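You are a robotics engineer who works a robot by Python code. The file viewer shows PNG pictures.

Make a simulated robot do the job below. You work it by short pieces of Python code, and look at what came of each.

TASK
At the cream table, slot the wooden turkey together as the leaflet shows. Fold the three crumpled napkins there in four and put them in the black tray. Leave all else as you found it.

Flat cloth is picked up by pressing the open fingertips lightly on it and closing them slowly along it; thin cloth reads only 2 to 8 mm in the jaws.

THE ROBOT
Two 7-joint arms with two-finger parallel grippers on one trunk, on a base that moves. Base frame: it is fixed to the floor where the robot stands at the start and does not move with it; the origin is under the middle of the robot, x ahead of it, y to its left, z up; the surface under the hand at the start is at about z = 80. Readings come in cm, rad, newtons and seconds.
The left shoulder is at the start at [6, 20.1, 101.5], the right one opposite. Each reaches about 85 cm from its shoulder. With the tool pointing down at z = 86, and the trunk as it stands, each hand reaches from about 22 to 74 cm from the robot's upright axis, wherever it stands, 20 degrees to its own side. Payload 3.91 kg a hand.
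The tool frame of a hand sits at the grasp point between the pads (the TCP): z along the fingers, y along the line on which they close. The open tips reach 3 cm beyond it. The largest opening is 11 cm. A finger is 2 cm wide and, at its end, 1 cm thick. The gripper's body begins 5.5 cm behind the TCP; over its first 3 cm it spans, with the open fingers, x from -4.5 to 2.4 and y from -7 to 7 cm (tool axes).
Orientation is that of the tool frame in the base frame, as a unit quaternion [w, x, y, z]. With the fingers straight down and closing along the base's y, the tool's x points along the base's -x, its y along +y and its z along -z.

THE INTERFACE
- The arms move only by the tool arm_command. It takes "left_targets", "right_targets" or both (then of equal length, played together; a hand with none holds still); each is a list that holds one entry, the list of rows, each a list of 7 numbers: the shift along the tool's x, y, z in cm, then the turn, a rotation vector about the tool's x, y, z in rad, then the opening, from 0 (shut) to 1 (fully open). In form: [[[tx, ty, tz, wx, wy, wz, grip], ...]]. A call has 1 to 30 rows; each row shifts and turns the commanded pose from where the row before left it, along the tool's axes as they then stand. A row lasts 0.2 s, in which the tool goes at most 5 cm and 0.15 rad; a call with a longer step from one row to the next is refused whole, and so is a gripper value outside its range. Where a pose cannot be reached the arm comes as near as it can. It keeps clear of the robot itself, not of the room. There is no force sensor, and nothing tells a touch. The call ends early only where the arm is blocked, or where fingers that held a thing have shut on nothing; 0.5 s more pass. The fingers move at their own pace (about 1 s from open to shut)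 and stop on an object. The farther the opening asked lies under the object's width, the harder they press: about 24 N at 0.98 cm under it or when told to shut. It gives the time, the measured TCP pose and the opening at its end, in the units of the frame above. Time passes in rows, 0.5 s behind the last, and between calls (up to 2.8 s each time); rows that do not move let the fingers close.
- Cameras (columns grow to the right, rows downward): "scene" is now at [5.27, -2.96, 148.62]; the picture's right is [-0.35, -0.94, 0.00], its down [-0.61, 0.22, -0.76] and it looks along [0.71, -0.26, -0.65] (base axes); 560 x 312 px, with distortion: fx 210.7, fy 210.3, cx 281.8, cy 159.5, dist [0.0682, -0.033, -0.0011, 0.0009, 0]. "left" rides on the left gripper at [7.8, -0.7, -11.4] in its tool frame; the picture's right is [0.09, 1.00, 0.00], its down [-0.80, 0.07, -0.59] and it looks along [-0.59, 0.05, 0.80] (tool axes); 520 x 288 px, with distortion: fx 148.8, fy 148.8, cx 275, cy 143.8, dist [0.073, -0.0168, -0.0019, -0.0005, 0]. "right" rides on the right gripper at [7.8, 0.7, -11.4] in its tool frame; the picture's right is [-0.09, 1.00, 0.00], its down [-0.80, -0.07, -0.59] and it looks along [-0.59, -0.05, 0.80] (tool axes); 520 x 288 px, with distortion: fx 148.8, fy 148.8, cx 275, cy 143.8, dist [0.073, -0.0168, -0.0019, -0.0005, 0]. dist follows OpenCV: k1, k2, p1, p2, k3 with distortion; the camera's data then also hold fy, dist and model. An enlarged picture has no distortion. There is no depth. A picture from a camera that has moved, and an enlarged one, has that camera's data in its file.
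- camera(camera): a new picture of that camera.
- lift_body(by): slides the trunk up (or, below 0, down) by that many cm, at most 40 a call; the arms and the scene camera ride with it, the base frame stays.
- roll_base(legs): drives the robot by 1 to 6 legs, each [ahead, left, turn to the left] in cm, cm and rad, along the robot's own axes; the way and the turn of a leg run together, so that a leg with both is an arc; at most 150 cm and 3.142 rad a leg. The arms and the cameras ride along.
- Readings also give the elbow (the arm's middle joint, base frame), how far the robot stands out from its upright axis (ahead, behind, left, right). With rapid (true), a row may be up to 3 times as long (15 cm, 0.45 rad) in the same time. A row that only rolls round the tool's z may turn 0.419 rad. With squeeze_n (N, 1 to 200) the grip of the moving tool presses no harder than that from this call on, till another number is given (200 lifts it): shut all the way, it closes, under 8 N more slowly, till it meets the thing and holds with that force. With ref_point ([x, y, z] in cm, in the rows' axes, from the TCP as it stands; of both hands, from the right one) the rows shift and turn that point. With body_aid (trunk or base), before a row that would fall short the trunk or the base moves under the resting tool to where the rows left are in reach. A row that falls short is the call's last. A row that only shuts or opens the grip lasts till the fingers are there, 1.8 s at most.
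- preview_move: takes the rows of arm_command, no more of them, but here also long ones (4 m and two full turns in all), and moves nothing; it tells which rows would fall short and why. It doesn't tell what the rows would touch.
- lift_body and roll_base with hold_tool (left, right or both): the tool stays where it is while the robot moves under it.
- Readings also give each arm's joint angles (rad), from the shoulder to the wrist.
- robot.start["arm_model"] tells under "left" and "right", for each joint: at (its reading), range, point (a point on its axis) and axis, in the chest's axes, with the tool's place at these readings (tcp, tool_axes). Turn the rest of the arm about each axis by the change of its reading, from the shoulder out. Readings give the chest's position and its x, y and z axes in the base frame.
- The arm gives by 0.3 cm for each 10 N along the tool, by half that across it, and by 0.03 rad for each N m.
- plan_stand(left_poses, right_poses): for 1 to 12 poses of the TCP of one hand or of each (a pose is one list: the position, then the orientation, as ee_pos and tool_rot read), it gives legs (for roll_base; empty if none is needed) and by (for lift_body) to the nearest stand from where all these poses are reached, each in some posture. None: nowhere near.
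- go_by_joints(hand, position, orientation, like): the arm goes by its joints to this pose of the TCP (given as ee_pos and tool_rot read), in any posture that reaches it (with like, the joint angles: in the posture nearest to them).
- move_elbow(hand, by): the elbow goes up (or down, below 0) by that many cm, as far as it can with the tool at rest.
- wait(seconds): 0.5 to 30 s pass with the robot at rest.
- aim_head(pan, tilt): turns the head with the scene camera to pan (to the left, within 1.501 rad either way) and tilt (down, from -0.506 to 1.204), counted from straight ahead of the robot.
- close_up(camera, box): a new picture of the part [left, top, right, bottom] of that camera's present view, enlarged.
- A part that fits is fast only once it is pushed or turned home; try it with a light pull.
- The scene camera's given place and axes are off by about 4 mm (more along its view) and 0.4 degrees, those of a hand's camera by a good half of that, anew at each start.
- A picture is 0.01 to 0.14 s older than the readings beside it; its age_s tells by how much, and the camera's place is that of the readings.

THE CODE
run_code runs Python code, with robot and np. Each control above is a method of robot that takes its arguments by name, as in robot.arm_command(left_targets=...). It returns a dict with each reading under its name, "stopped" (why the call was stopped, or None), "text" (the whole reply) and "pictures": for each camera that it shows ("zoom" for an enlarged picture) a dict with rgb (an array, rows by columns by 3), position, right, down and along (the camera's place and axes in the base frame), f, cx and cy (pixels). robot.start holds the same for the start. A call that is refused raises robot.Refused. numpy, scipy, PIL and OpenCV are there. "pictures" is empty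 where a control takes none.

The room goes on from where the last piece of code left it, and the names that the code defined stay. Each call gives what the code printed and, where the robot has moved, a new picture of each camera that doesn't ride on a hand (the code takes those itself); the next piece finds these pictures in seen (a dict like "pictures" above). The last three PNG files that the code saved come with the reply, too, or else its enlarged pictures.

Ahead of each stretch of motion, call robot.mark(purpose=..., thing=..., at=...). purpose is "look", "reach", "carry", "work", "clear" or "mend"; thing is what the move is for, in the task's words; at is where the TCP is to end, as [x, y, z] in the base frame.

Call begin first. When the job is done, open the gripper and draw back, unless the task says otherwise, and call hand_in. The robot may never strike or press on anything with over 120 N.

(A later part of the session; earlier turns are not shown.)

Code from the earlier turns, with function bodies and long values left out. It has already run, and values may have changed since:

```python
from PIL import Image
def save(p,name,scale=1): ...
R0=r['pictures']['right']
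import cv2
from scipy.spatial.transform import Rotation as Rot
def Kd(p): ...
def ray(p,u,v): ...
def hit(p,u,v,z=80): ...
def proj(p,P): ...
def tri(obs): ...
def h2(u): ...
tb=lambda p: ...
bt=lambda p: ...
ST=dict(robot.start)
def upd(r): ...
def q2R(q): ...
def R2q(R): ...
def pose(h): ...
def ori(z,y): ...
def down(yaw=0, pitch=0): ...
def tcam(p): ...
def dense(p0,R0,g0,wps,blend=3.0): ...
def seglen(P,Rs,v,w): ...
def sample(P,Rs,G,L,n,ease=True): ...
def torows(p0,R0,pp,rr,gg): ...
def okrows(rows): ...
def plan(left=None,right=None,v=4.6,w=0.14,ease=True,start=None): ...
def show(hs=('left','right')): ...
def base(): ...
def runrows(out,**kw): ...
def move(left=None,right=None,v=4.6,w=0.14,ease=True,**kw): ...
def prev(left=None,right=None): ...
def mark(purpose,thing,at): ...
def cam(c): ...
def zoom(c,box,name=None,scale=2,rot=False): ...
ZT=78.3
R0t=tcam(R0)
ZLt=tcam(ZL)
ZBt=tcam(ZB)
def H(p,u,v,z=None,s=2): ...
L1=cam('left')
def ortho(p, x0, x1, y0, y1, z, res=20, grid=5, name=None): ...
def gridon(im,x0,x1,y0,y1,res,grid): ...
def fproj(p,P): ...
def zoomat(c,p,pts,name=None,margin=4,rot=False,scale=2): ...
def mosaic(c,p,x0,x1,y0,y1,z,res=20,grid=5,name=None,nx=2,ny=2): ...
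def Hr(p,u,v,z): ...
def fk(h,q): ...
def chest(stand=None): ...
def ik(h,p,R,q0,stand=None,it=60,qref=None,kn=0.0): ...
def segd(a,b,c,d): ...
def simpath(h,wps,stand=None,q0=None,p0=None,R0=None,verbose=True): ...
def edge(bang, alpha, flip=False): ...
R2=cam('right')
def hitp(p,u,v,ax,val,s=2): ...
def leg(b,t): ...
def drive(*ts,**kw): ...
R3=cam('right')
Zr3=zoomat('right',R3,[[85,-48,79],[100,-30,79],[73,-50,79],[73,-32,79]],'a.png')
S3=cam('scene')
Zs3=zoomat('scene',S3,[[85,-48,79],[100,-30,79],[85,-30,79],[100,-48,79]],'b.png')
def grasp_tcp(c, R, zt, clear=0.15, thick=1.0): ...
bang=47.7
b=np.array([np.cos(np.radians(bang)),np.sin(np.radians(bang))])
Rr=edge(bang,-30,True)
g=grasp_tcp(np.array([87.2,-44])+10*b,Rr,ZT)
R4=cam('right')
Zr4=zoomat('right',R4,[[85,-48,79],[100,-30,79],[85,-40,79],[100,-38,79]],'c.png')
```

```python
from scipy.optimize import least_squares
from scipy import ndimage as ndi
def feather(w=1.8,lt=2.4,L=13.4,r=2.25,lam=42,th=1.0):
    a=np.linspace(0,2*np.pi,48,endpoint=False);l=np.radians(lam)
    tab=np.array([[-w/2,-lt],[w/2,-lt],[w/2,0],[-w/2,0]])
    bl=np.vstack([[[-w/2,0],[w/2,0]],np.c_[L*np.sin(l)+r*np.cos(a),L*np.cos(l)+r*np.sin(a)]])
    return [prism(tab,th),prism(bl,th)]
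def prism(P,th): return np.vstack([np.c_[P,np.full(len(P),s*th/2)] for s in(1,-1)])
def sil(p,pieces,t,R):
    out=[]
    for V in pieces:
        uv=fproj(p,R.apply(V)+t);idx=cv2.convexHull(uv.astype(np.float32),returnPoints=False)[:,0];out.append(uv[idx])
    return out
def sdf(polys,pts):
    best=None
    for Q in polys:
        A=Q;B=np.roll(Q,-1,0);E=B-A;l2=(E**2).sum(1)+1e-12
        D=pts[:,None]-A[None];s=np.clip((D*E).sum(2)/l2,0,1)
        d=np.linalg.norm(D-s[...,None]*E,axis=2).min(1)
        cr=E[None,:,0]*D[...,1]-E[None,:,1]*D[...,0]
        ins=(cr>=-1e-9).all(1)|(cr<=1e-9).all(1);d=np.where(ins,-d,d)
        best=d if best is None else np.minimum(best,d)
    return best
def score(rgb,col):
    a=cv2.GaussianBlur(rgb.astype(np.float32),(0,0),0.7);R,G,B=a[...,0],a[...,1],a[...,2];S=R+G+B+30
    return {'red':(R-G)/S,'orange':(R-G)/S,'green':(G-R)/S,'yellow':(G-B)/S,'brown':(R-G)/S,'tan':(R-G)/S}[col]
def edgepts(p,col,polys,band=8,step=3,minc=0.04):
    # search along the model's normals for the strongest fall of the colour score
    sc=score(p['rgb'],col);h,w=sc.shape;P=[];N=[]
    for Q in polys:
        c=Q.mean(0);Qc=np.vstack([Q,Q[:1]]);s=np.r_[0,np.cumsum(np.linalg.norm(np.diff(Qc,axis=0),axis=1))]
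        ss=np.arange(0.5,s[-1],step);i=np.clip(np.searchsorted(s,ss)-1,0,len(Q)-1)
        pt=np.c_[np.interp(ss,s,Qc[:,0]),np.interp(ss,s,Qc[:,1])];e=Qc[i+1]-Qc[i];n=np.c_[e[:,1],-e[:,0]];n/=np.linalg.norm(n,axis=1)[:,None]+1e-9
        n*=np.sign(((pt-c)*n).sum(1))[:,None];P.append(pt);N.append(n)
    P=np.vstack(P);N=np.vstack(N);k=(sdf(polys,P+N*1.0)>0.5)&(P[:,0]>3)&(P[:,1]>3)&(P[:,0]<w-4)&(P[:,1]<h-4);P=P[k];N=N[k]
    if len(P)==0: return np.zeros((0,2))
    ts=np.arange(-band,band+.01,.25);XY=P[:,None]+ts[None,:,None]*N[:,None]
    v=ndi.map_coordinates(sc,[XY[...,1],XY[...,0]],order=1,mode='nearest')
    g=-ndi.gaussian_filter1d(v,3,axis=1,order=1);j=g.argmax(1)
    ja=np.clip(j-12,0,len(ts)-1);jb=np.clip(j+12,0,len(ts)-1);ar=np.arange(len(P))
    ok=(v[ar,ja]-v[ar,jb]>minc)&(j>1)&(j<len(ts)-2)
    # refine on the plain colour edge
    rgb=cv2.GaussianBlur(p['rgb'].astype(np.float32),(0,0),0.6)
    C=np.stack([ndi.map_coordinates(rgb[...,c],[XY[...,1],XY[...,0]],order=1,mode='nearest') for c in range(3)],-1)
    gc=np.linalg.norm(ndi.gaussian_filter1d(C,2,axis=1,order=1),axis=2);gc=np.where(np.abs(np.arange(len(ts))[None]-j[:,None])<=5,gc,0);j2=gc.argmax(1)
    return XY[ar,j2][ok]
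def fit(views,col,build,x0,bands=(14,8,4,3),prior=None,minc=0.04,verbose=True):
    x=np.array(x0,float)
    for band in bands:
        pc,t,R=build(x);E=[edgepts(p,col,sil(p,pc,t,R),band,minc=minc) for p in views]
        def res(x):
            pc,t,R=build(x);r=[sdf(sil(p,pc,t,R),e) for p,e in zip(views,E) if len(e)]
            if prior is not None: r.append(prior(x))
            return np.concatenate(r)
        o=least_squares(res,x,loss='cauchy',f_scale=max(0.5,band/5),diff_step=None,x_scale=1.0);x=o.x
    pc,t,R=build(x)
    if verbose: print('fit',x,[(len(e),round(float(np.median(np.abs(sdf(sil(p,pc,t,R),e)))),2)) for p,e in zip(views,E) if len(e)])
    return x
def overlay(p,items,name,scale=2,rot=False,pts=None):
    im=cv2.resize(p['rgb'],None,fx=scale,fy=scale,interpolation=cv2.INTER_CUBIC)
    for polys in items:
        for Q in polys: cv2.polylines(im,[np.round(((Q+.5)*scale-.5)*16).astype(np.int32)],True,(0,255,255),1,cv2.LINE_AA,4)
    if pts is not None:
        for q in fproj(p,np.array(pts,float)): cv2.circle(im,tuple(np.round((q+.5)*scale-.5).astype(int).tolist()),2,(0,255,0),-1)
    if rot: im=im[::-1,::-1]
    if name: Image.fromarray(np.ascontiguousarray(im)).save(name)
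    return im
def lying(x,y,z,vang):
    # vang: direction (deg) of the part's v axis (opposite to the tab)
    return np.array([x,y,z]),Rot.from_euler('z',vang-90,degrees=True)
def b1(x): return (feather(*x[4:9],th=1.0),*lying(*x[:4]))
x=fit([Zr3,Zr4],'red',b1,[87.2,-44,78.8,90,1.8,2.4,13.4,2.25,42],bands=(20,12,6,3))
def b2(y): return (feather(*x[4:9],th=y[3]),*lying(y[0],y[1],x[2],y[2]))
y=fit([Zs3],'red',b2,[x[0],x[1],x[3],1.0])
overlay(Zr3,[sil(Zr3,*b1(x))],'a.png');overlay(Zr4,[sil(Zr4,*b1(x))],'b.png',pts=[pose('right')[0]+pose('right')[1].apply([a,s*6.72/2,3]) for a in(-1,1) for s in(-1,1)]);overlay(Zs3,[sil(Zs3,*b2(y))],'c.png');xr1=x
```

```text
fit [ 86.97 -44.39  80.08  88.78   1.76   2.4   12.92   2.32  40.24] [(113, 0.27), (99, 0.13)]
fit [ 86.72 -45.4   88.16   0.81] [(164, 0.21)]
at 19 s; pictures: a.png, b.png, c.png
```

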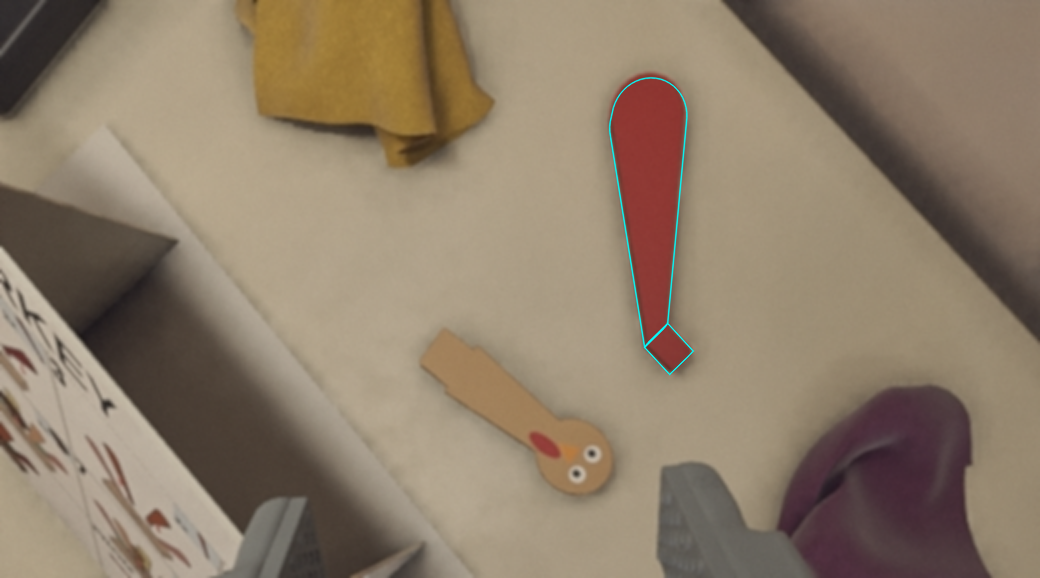

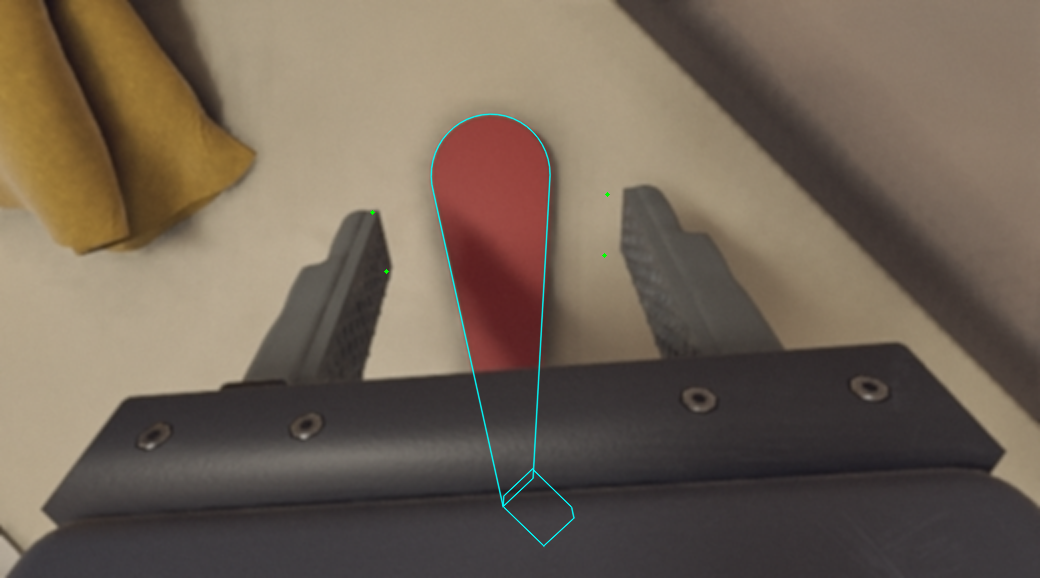

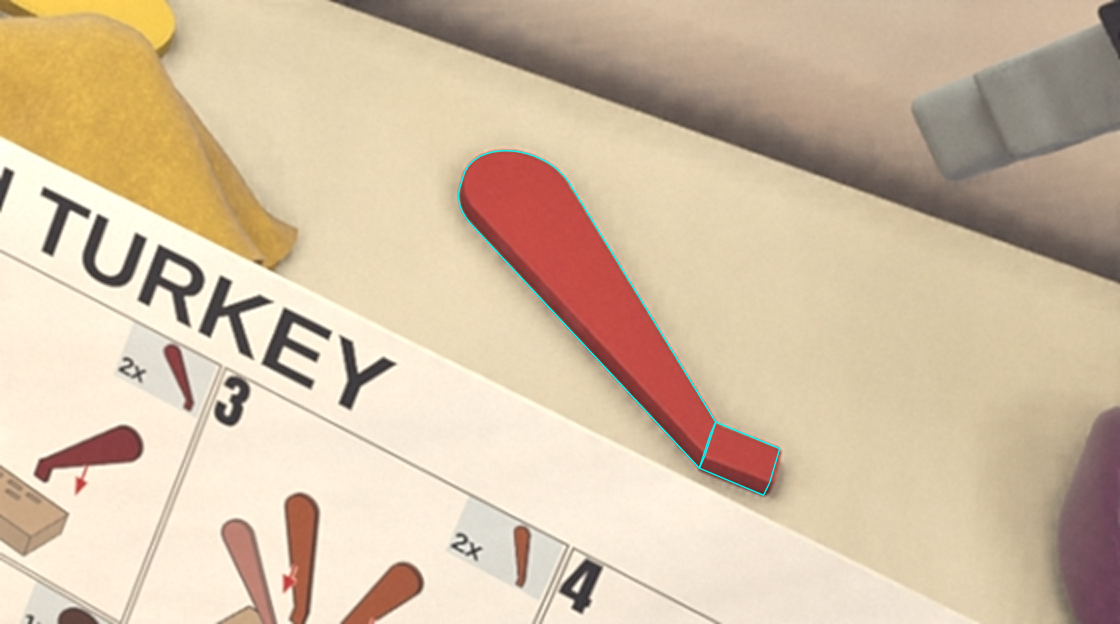

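```python
def fpts(h,gap=None):
    p,R=pose(h);g=ST[h+'_finger_gap'] if gap is None else gap
    return np.array([p+R.apply([a,s*g/2,3]) for s in(-1,1) for a in(-1,1)])
F=fpts('right')
Za=zoomat('right',R4,F[:2],None);Zb=zoomat('right',R4,F[2:],None)
a=overlay(Za,[],None,3,pts=F);b_=overlay(Zb,[],None,3,pts=F)
Image.fromarray(a).save('a.png');Image.fromarray(b_).save('b.png')
S4=cam('scene');Zs4=zoomat('scene',S4,np.vstack([F,[[86,-46,79],[98,-33,80]]]));overlay(Zs4,[],'c.png',3,pts=F)
print(fproj(Za,F[:2])*3+1,fproj(Zb,F[2:])*3+1,fproj(Zs4,F)*3+1)
p,R=pose('right')
print(R.inv().apply(R4['position']-p),R.inv().apply(np.array([R4['right'],R4['down'],R4['along']])).round(4).tolist())
print(R0['position'],q2R(robot.start['right_tool_rot']).inv().apply(R0['position']-robot.start['right_ee_pos']),q2R(robot.start['right_tool_rot']).inv().apply(np.array([R0['right'],R0['down'],R0['along']])).round(4).tolist())
```

```text
[[805.2  576.54]
 [737.3  292.17]] [[776.92 585.46]
 [788.49 288.56]] [[711.66 307.21]
 [683.19 235.02]
 [927.6  242.38]
 [898.42 171.77]]
[  7.7    0.74 -11.47] [[-0.0868, 0.9962, 0.0012], [-0.7999, -0.069, -0.5962], [-0.5938, -0.0526, 0.8029]]
[ 35.54 -34.84 106.71] [  7.82   0.59 -11.43] [[-0.0875, 0.9962, 0.0003], [-0.8017, -0.0702, -0.5936], [-0.5913, -0.0522, 0.8048]]
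at 19 s; pictures: a.png, b.png, c.png
```

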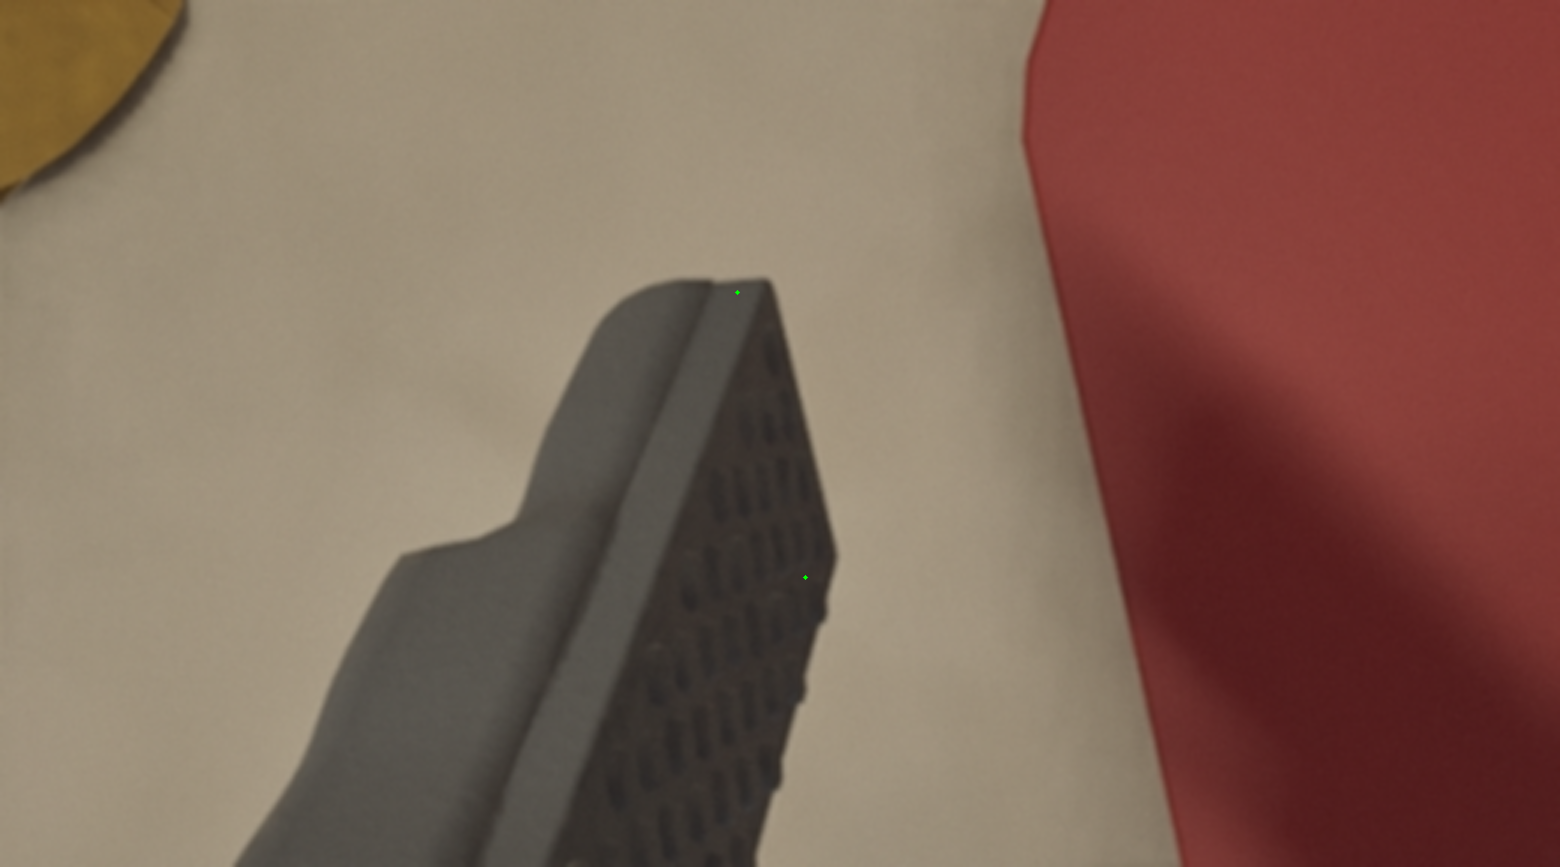

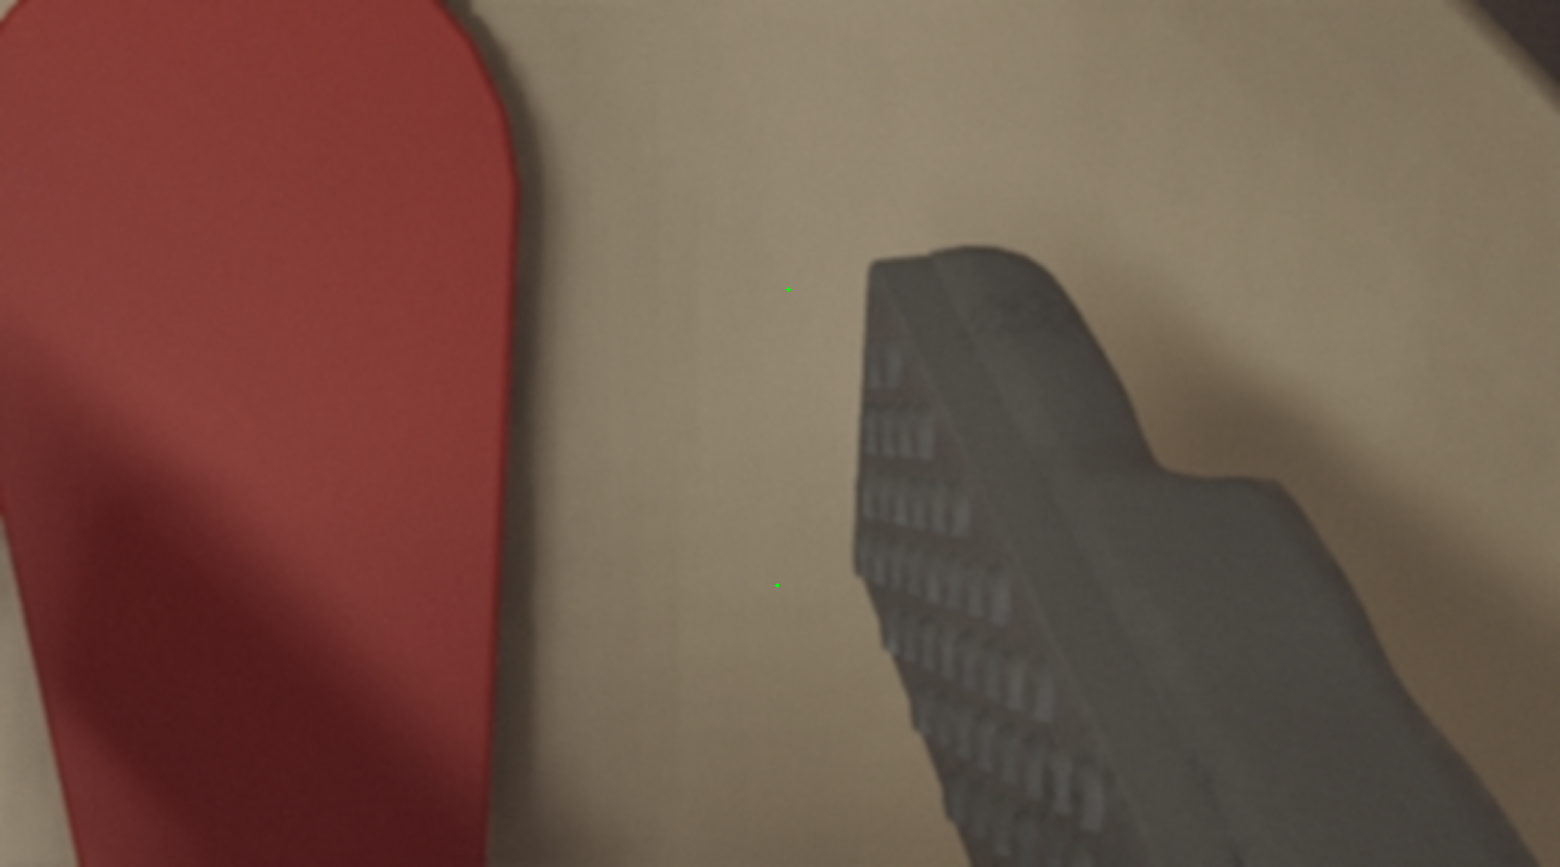

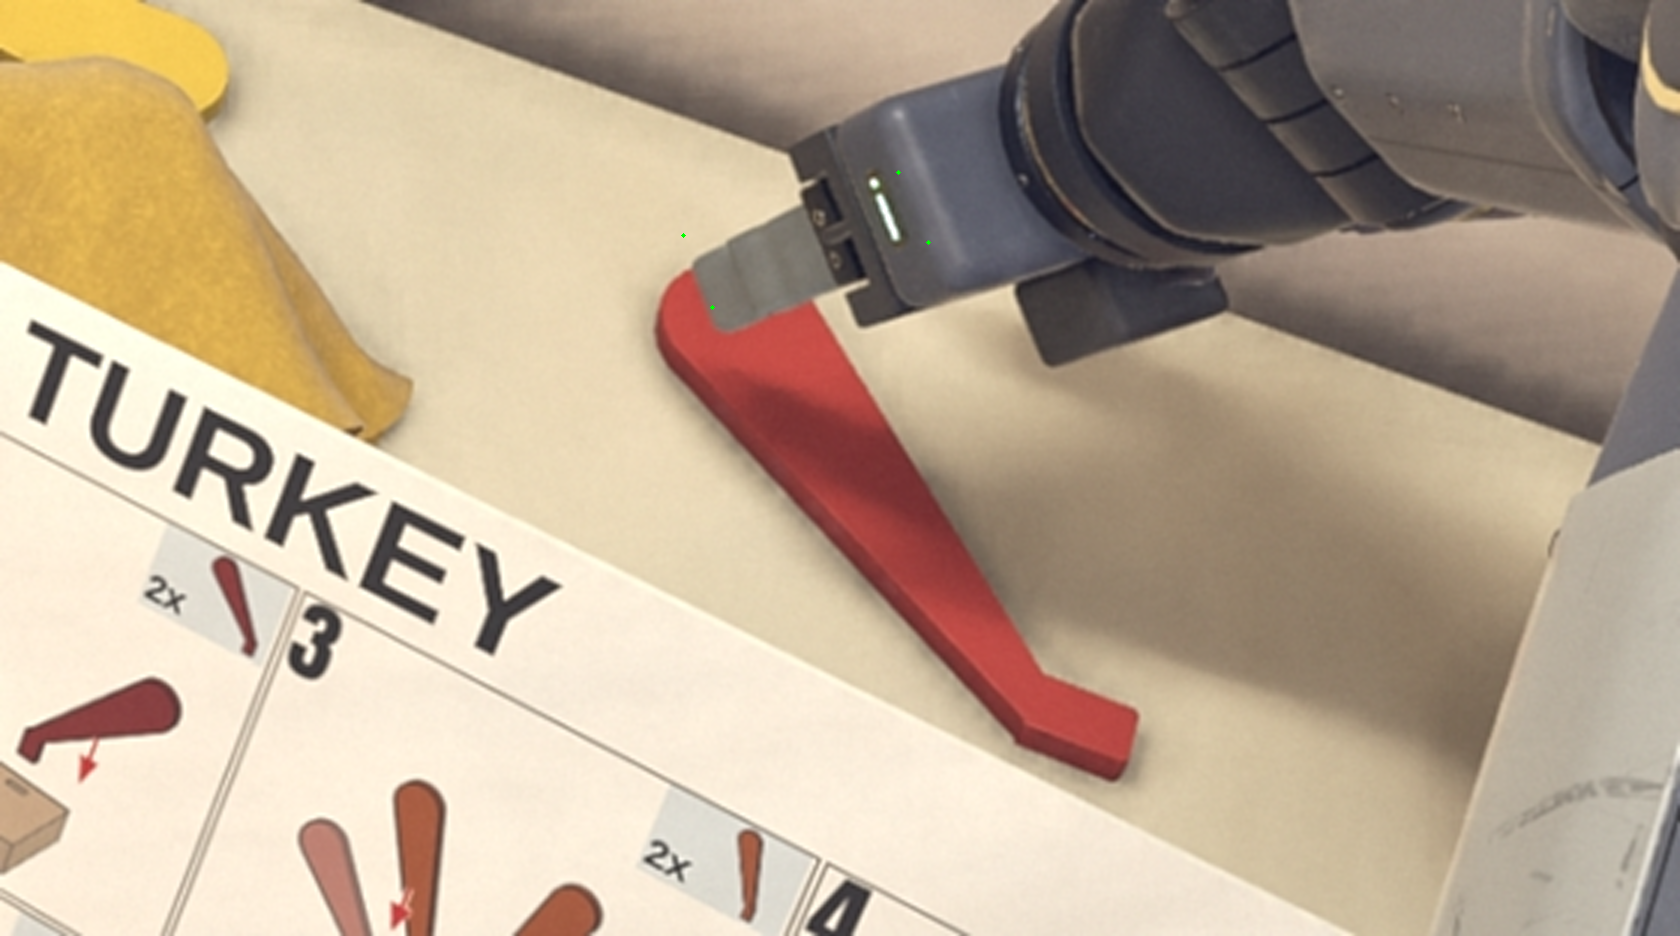

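```python
def corr(p,c):
    A=np.array([p['right'],p['down'],p['along']]).T
    U,_,Vt=np.linalg.svd(A);A=U@Vt
    B=A@Rot.from_rotvec(np.radians(c[3:6])).as_matrix();q=dict(p)
    q['position']=p['position']+A@c[:3];q['right'],q['down'],q['along']=B.T;return q
def slotgeo(g):
    # g: pitch, rowpitch, w, th, green offset, body w, head w ; block frame: origin at the middle back slot, x depth, y left
    pit,row,w,th,go,bw,hw=g
    S=[(0,k*pit,w) for k in(2,1,0,-1,-2)]+[(-row,go,w),(-row,-go,w),(-2*row,0,bw),(-3*row,0,hw)]
    return [np.array([[x-th/2,y-ww/2,0],[x+th/2,y-ww/2,0],[x+th/2,y+ww/2,0],[x-th/2,y+ww/2,0]]) for x,y,ww in S]
def bpose(b): return np.array(b[:3]),Rot.from_euler('z',b[3],degrees=True)
_score=score
def score(rgb,col):
    if col=='dark':
        a=cv2.GaussianBlur(rgb.astype(np.float32),(0,0),0.7);return -np.log(a.sum(2)+20)
    return _score(rgb,col)
Lc=cam('left');BK=[[44,9,81.5],[59,9,81.5],[44,31,81.5],[59,31,81.5]]
Zl5=zoomat('left',Lc,BK,'a.png');Zs5=zoomat('scene',S4,BK,'b.png');save(Lc,'c.png',2)
g0=[3.05,3.05,1.9,1.15,4.1,4.2,3.0];b0=[56.0,19.3,81.6,-0.5]
BV=[('scene',ZBt),('left',ZLt),('scene',Zs5),('left',Zl5),('right',R0t),('left',L1),('right',R2),('right',R3)]
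xs=[]
for c,p in BV[:4]:
    best=None
    sc=score(p['rgb'],'dark')
    for dx in np.arange(-1.6,1.61,.2):
        for dy in np.arange(-1.4,1.41,.2):
            C=np.array([s.mean(0) for s in slotgeo(g0)])+[56+dx,19.3+dy,81.6];uv=fproj(p,C)
            v=ndi.map_coordinates(ndi.uniform_filter(sc,5),[uv[:,1],uv[:,0]],order=1).sum()
            if best is None or v>best[0]: best=(v,dx,dy)
    x=fit([p],'dark',lambda x:(slotgeo(x[3:]),*bpose([x[0],x[1],81.6,x[2]])),[56+best[1],19.3+best[2],-.5]+g0,bands=(4,3,3),minc=0.15);xs.append(x)
```

```text
fit [56.11 19.04 -0.76  3.06  3.05  1.96  1.13  4.07  4.19  2.99] [(253, 0.03)]
fit [55.98 19.1   0.21  3.09  3.07  1.92  1.04  4.12  4.23  2.97] [(126, 0.01)]
fit [56.17 19.62 -0.75  3.05  3.04  1.94  1.14  4.06  4.2   2.95] [(238, 0.1)]
fit [55.56 20.21  1.35  2.92  3.09  1.9   1.09  3.9   3.97  2.91] [(99, 0.2)]
at 19 s; pictures: a.png, b.png, c.png
```

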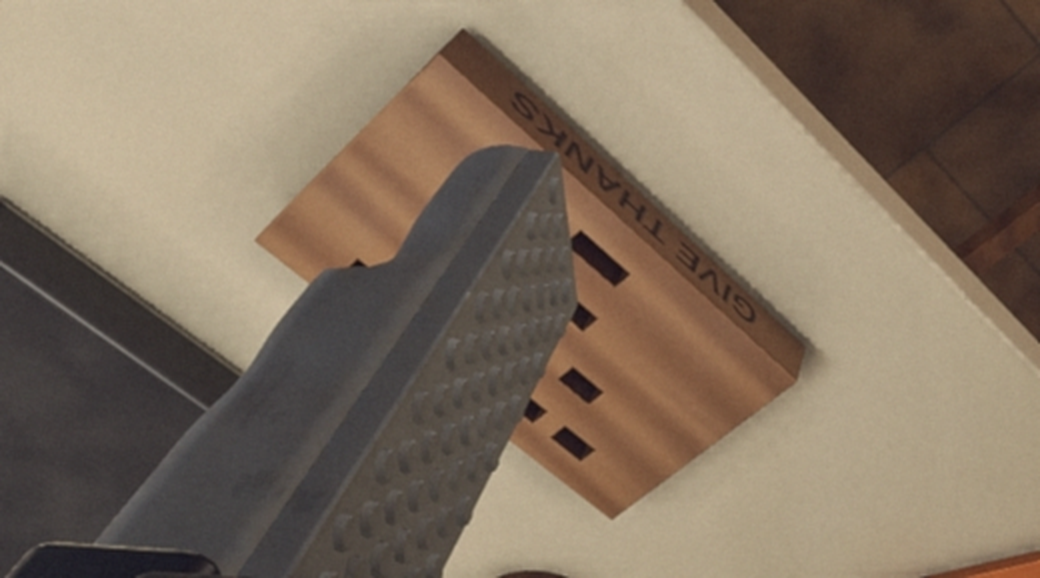

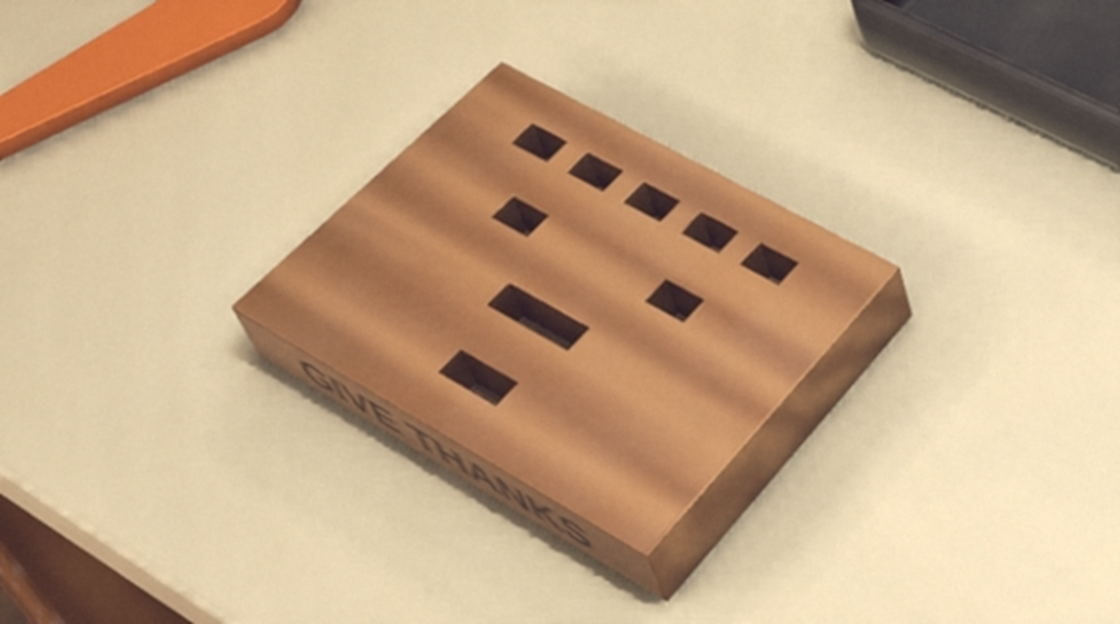

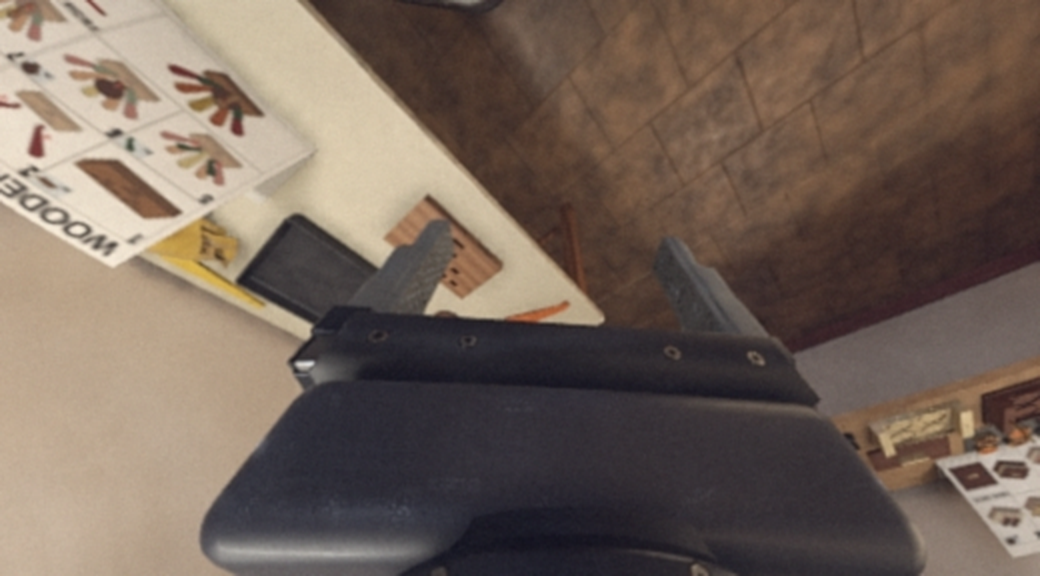

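```python
g0=[3.055,3.05,1.95,1.13,4.07,4.19,2.98]
def slotcentres(p,x0,use=range(9)):
    # per-slot dark centroid after a coarse alignment
    sc=score(p['rgb'],'dark');S=slotgeo(g0);t,R=bpose(x0);out=[]
    C=R.apply(np.array([s.mean(0) for s in S]))+t;uv=fproj(p,C);pit=np.linalg.norm(uv[2]-uv[7])/2
    best=None;us=list(use);f=ndi.gaussian_filter(sc,pit/8)-ndi.gaussian_filter(sc,pit/3)
    for dx in np.arange(-.6,.61,.05)*pit:
        for dy in np.arange(-.6,.61,.05)*pit:
            v=ndi.map_coordinates(f,[uv[us,1]+dy,uv[us,0]+dx],order=1).sum()
            if best is None or v>best[0]: best=(v,dx,dy)
    lum=p['rgb'].astype(float).sum(2)
    for i in us:
        Q=fproj(p,R.apply(S[i])+t)+best[1:];c=Q.mean(0)
        for it in range(3):
            r=int(pit*1.2)+2;x0_,y0_=int(c[0])-r,int(c[1])-r
            X,Y=np.meshgrid(np.arange(x0_,x0_+2*r+1),np.arange(y0_,y0_+2*r+1));pts=np.c_[X.ravel(),Y.ravel()].astype(float)
            d=sdf([Q-Q.mean(0)+c],pts);m=max(1.2,pit*.13);v=ndi.map_coordinates(lum,[pts[:,1],pts[:,0]],order=0,mode='nearest')
            bg=np.median(v[(d>m)&(d<m*1.6)]);fg=np.percentile(v[d<0],30);w=np.clip((bg-v)/(bg-fg)*2-.4,0,1)*(d<m)
            c=(pts*w[:,None]).sum(0)/w.sum()
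        out.append((i,c))
    return out
OBS=[]
for (c,p),use in zip(BV,[range(9),range(9),range(9),[0,5],range(9),[0,3,4,5,6,7,8],range(9),range(9)]):
    try:
        o=slotcentres(p,[56.05,19.3 if p is not Zl5 else 20,81.6,-.5],use);OBS.append((c,p,o))
        print(c,np.array([hit(p,*uv,81.6)[:2]-slotgeo(g0)[i].mean(0)[:2] for i,uv in o]).round(2).tolist())
    except Exception as e: print(c,e)
```

```text
scene [[56.19, 19.04], [56.15, 19.03], [56.12, 19.03], [56.08, 19.03], [56.05, 19.03], [56.16, 19.09], [56.06, 19.07], [56.1, 19.12], [56.12, 19.16]]
left [[55.97, 19.16], [55.99, 19.13], [56.01, 19.09], [56.02, 19.05], [56.03, 19.02], [55.97, 19.13], [56.0, 19.03], [55.93, 19.05], [55.95, 19.06]]
scene [[56.24, 19.59], [56.21, 19.59], [56.17, 19.6], [56.14, 19.62], [56.1, 19.63], [56.23, 19.64], [56.13, 19.68], [56.17, 19.7], [56.2, 19.74]]
left [[55.42, 19.94], [55.43, 19.95]]
right [[54.77, 18.87], [54.78, 18.75], [54.8, 18.63], [54.81, 18.51], [55.29, 19.17], [55.45, 18.95], [54.92, 18.93], [55.59, 20.28], [55.15, 19.56]]
left [[55.47, 19.31], [55.51, 19.19], [55.51, 19.16], [55.49, 19.27], [55.46, 19.15], [55.46, 19.19], [55.46, 19.2]]
right [[55.74, 21.75], [55.82, 21.63], [55.78, 21.6], [55.83, 21.52], [55.84, 21.52], [55.8, 21.66], [55.78, 21.54], [55.65, 21.59], [55.69, 21.64]]
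right [[54.57, 18.56], [54.76, 19.29], [54.46, 18.78], [54.51, 18.77], [54.86, 18.88], [55.09, 19.01], [54.57, 18.9], [54.28, 21.84], [55.02, 19.54]]
at 19 s; pictures: none, as the robot has not moved
```

```python
FL=fpts('left');FR=F.copy()
Zla=zoomat('left',Lc,FL[:2],None);Zlb=zoomat('left',Lc,FL[2:],None)
overlay(Zla,[],'a.png',2,pts=FL);overlay(Zlb,[],'b.png',2,pts=FL)
Zs6=zoomat('scene',S4,FL);overlay(Zs6,[],'c.png',2,pts=FL)
print(fproj(Zla,FL[:2])*2+.5,fproj(Zlb,FL[2:])*2+.5,fproj(Zs6,FL)*2+.5)
```

```text
[[521.8  395.16]
 [495.68 194.27]] [[494.24 377.84]
 [554.91 190.97]] [[869.69 166.89]
 [818.77 262.82]
 [ 83.66 336.95]
 [  0.07 445.42]]
at 19 s; pictures: a.png, b.png, c.png
```

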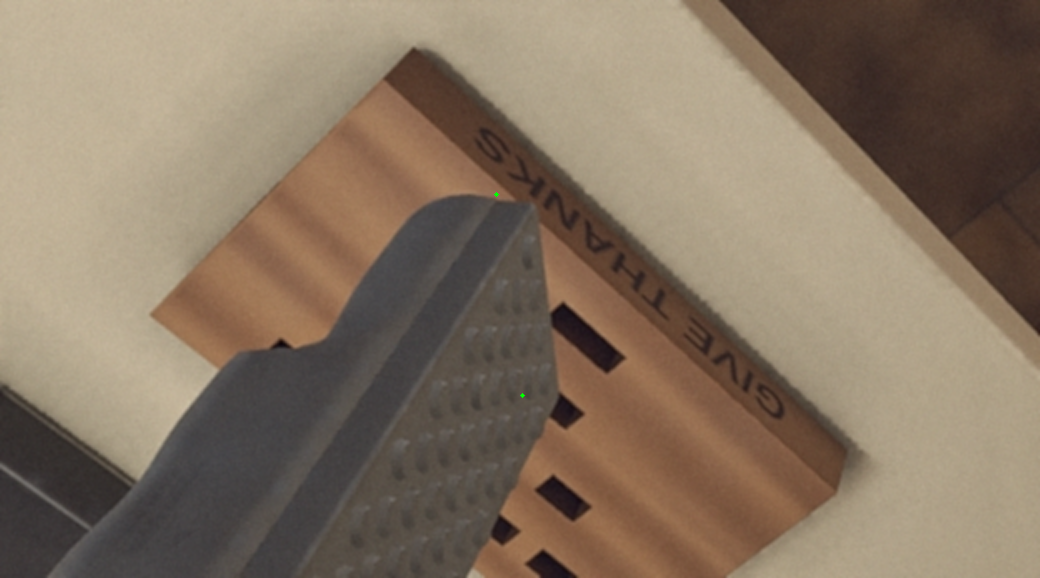

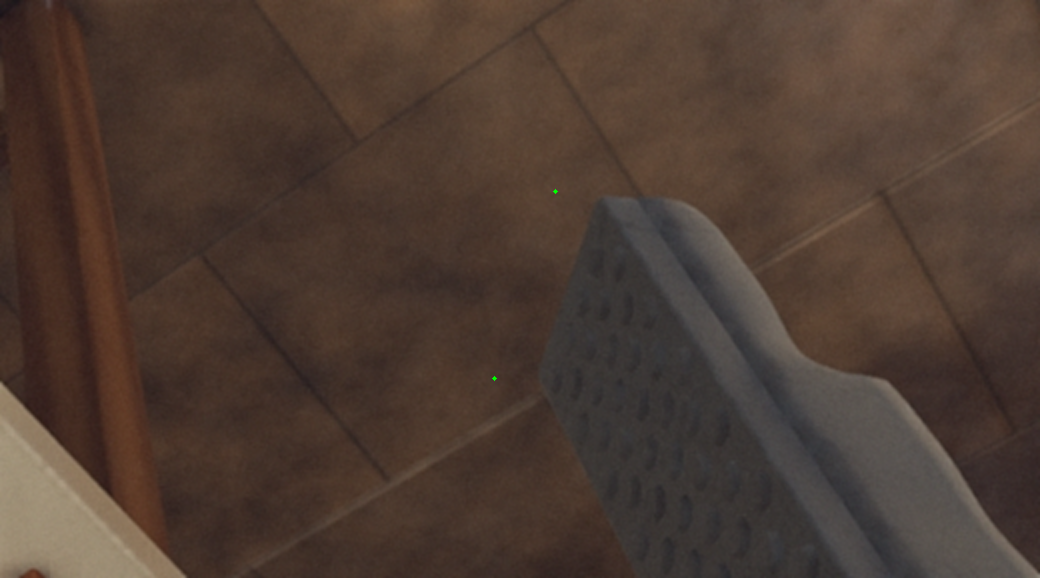

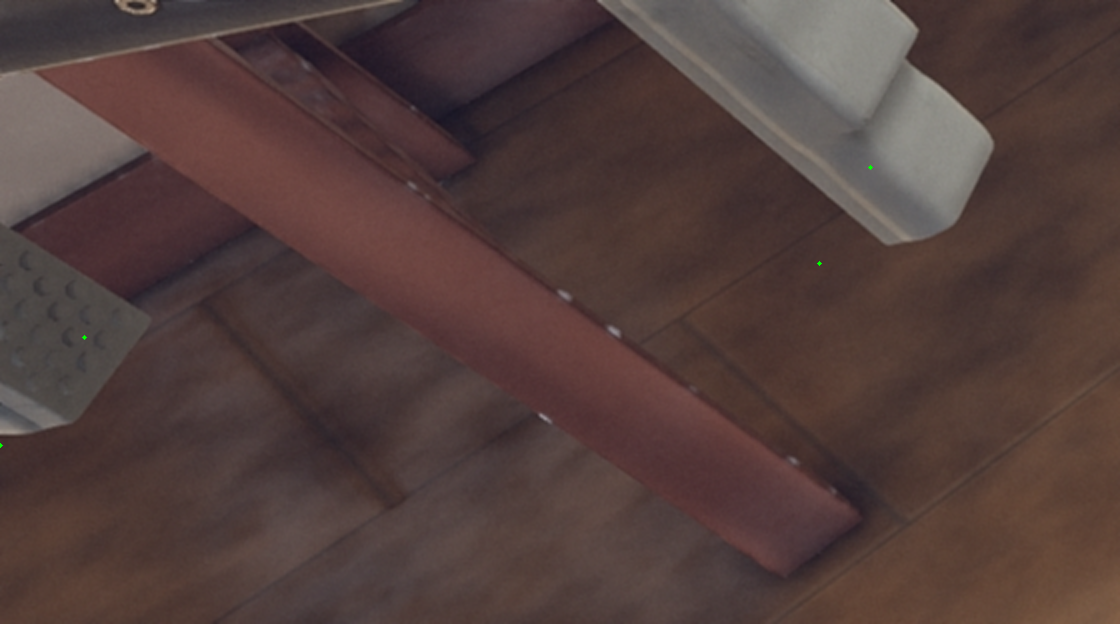

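```python
h3=lambda u:(np.array(u,float)+.5)/3-.5
h2=lambda u:(np.array(u,float)+.5)/2-.5
FO=[('left',Zla,FL[:2],h2([[558,392],[533,202]]),'L'),('left',Zlb,FL[2:],h2([[539,378],[602,197]]),'L'),
    ('scene',Zs6,FL[1:],h2([[886,245],[151,319],[70,424]]),'L'),
    ('right',Za,FR[:2],h3([[836,556],[770,279]]),'R'),('right',Zb,FR[2:],h3([[855,574],[870,262]]),'R')]
FE=[]
for c,p in[('right',Zr3),('right',Zr4),('scene',Zs3),('scene',Zs4)]:
    bb=lambda y:(feather(1.78,2.4,12.9+y[3],2.32+y[4],40.2,.9),*lying(y[0],y[1],80,y[2]))
    y=fit([p],'red',bb,[86.9,-44.4 if c=='right' else -45.4,88.6,0,0],bands=(10,5,3),prior=lambda y:np.array([y[3],y[4]])*3)
    FE.append((c,p,edgepts(p,'red',sil(p,*bb(y)),3)))
CI={'scene':0,'left':1,'right':2}
BO=[OBS[i] for i in(0,1,2,3,6)]
def ba(x):
    C=x[:18].reshape(3,6);b=x[18:22];sc=x[22];f=x[23:26];shp=x[26:31];hb=x[31];fo=x[32:38].reshape(2,3);nz=x[38:].reshape(-1,6)
    r=[C[0,:3]/.4,C[0,3:]/.4,C[1:,:3].ravel()/.23,C[1:,3:].ravel()/.23,fo.ravel()/.07,(nz/np.array([.06]*3+[.06]*3)).ravel(),[(hb-3.2)/.15]]
    k=0;t,R=bpose(b);Cs=np.array([s.mean(0) for s in slotgeo(g0)])*sc
    for c,p,o in BO:
        q=corr(p,C[CI[c]]+nz[k]);k+=1;i=[a for a,_ in o]
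        r.append((fproj(q,R.apply(Cs[i])+t)-np.array([u for _,u in o])).ravel()/(0.7 if p['f']>200 else 0.8))
    for c,p,e in FE:
        q=corr(p,C[CI[c]]+nz[k]);k+=1
        d=sdf(sil(q,feather(*shp,th=.9),*lying(f[0],f[1],b[2]-hb+.45,f[2])),e);r.append(np.tanh(d/1.0)*1.0/1.5)
    for c,p,P,uv,hh in FO:
        q=corr(p,C[CI[c]]);r.append((fproj(q,P+fo['LR'.index(hh)])-uv).ravel()/(3 if c!='scene' else 1.5))
    return np.concatenate([np.ravel(a) for a in r])
x0=np.r_[np.zeros(18),56,19.5,81.9,-.3,1,86.9,-44.5,88.6,1.78,2.4,13,2.32,40.2,3.2,np.zeros(6),np.zeros(6*9)]
_t=np.tanh
np.tanh=lambda a:a/np.sqrt(1+np.abs(a)/6)
o=least_squares(ba,x0,x_scale=0.1);np.tanh=_t
o=least_squares(ba,o.x,x_scale=0.1);x=o.x
sd=np.sqrt(np.diag(np.linalg.inv(o.jac.T@o.jac)))
print(o.cost,len(o.fun));print(x[:18].reshape(3,6));print(sd[:18].reshape(3,6));print(x[18:38]);print(sd[18:38]);print(x[38:].reshape(-1,6))
print('table',x[20]-x[31]);XBA=x
```

```text
fit [ 87.   -44.39  88.99   0.35  -0.01] [(114, 0.03)]
fit [ 86.55 -44.96  89.04   0.74   0.01] [(99, 0.15)]
fit [ 86.72 -45.51  88.27   0.24  -0.06] [(166, 0.22)]
fit [ 86.72 -45.52  88.3    0.25  -0.06] [(154, 0.23)]
21.55227952826617 710
[[-0.81  0.02 -0.02  0.08 -0.2  -0.32]
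 [-0.35 -0.09  0.1  -0.24 -0.11  0.07]
 [-0.31  0.02  0.44 -0.1   0.01  0.17]]
[[0.19 0.17 0.1  0.13 0.1  0.11]
 [0.08 0.08 0.09 0.14 0.14 0.14]
 [0.08 0.08 0.11 0.13 0.1  0.11]]
[ 55.03  19.57  82.92  -0.29   0.98  86.45 -44.48  90.91   1.77   2.37  13.18   2.27  42.47   3.2    0.01  -0.     0.01   0.01  -0.03   0.04]
[0.11 0.12 0.15 0.18 0.   0.1  0.1  1.35 0.03 0.06 0.07 0.01 1.34 0.13 0.06 0.06 0.06 0.06 0.06 0.07]
[[ 0.03  0.01  0.01 -0.01  0.03 -0.01]
 [ 0.01 -0.02  0.    0.02  0.01  0.02]
 [ 0.   -0.01  0.    0.02  0.    0.01]
 [-0.01  0.03 -0.   -0.03 -0.01 -0.01]
 [-0.01  0.01 -0.   -0.01 -0.01 -0.01]
 [ 0.03  0.01 -0.   -0.    0.02  0.02]
 [-0.02 -0.    0.    0.   -0.01  0.01]
 [-0.   -0.    0.   -0.   -0.01 -0.01]
 [-0.   -0.    0.   -0.   -0.01 -0.  ]]
table 79.72110464476964
at 19 s; pictures: none, as the robot has not moved
```

```python
CAL={c:XBA[:18].reshape(3,6)[i].copy() for c,i in CI.items()}
ZT=79.72;ZBK=82.92
RAW=[]
def cam(c):
    r=upd(robot.camera(camera=c));p=tcam(r['pictures'][c]);q=corr(p,CAL[c]);q['raw']=p;q['cam']=c
    if c!='scene': RAW.append((c,p,pose(c)))
    return q
def zoom(c,box,name=None,scale=2,rot=False):
    r=robot.close_up(camera=c,box=[int(b) for b in box]);p=tcam(r['pictures']['zoom']);q=corr(p,CAL[c]);q['raw']=p;q['cam']=c
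    if name:
        save(p,name,scale)
        if rot: Image.open(name).rotate(180).save(name)
    return q
def bvec(a): return np.array([np.cos(np.radians(a)),np.sin(np.radians(a))])
bang=48.44;Rr=edge(bang,-30,True);g=grasp_tcp(np.array([86.45,-44.48])+9.8*bvec(bang),Rr,ZT,clear=0.08);print(g)
mark('reach','red feather',g)
move(right=[(g+[0,0,2.5],Rr,0.52),(g,Rr,0.5)],v=2.5)
show(['right'])
R5=cam('right');Zr5=zoom('right',[190,50,360,180],'a.png')
S5=cam('scene');zoomat('scene',S5,[[86,-46,79],[98,-33,80]],'b.png');
```

```text
[ 92.   -38.22  82.9 ]
right p [ 91.99 -38.17  83.11] z [ 0.33  0.37 -0.87] y [ 0.75 -0.66  0.  ] gap 5.63 q [0.738, 1.03, -0.024, 1.169, 0.436, 0.38, 1.888] elb [ 65.02 -51.66 124.2 ]
at 20 s; pictures: scene, a.png, b.png
```

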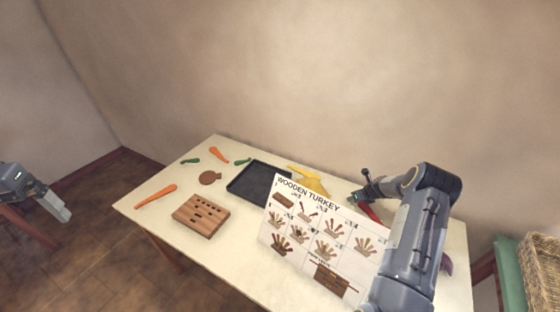

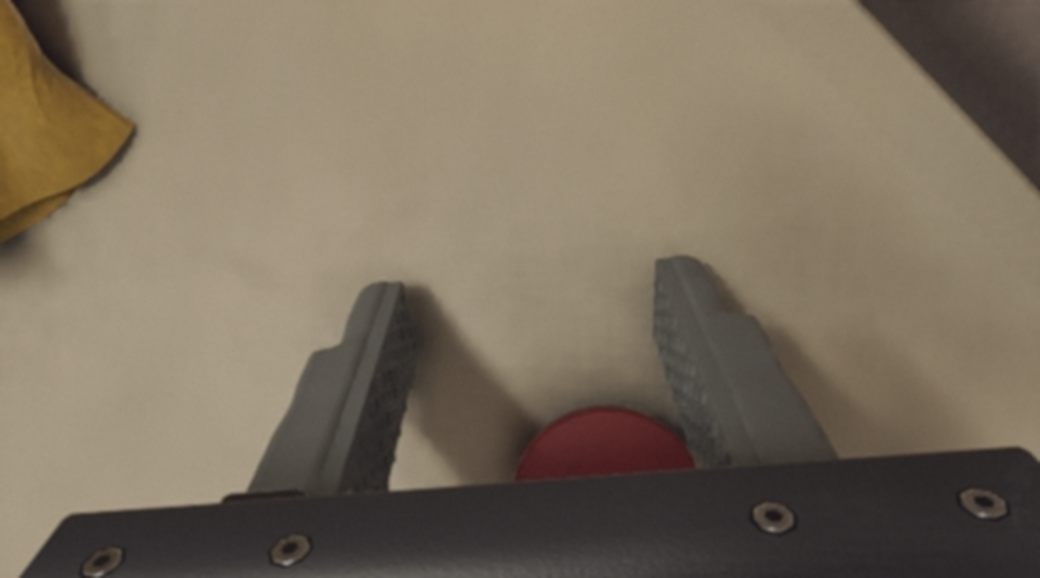

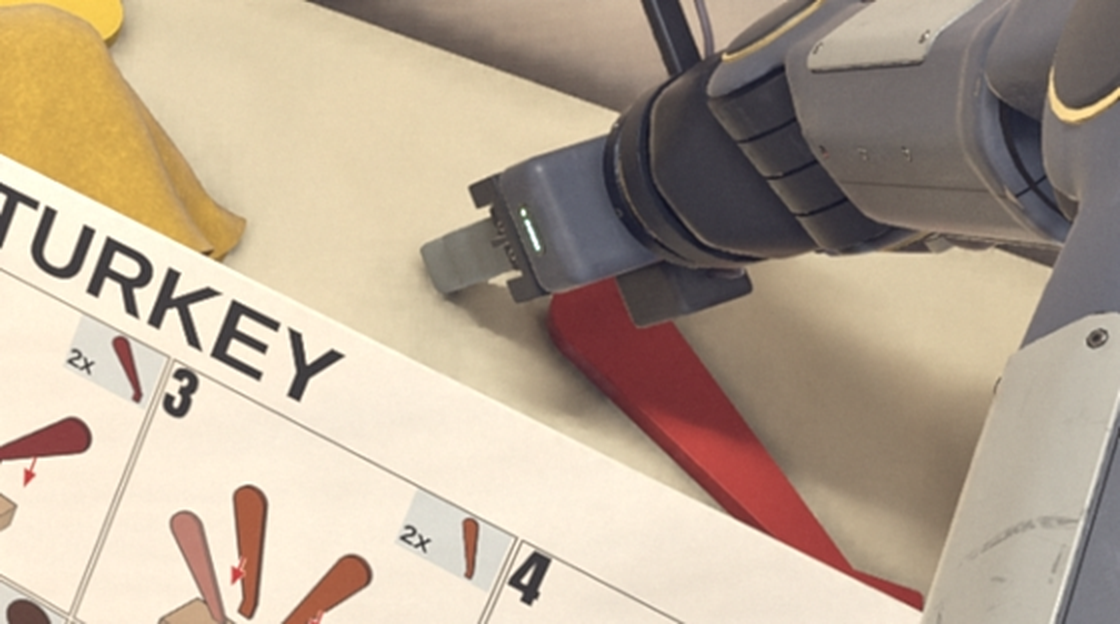

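```python
Zs5b=zoomat('scene',S5,[[76,-56,80],[95,-35,80],[80,-40,80]],'b.png')
ortho(Zs5b,72,100,-60,-30,ZT+1,res=25,name='a.png')
print(H(Zr5,600,407,ZT+1),H(Zr5,517,478,ZT+1),H(Zr5,690,460,ZT+1))
```

```text
[ 92.47 -39.82  80.72] [ 89.89 -39.6   80.72] [ 93.05 -42.21  80.72]
at 20 s; pictures: b.png, a.png
```

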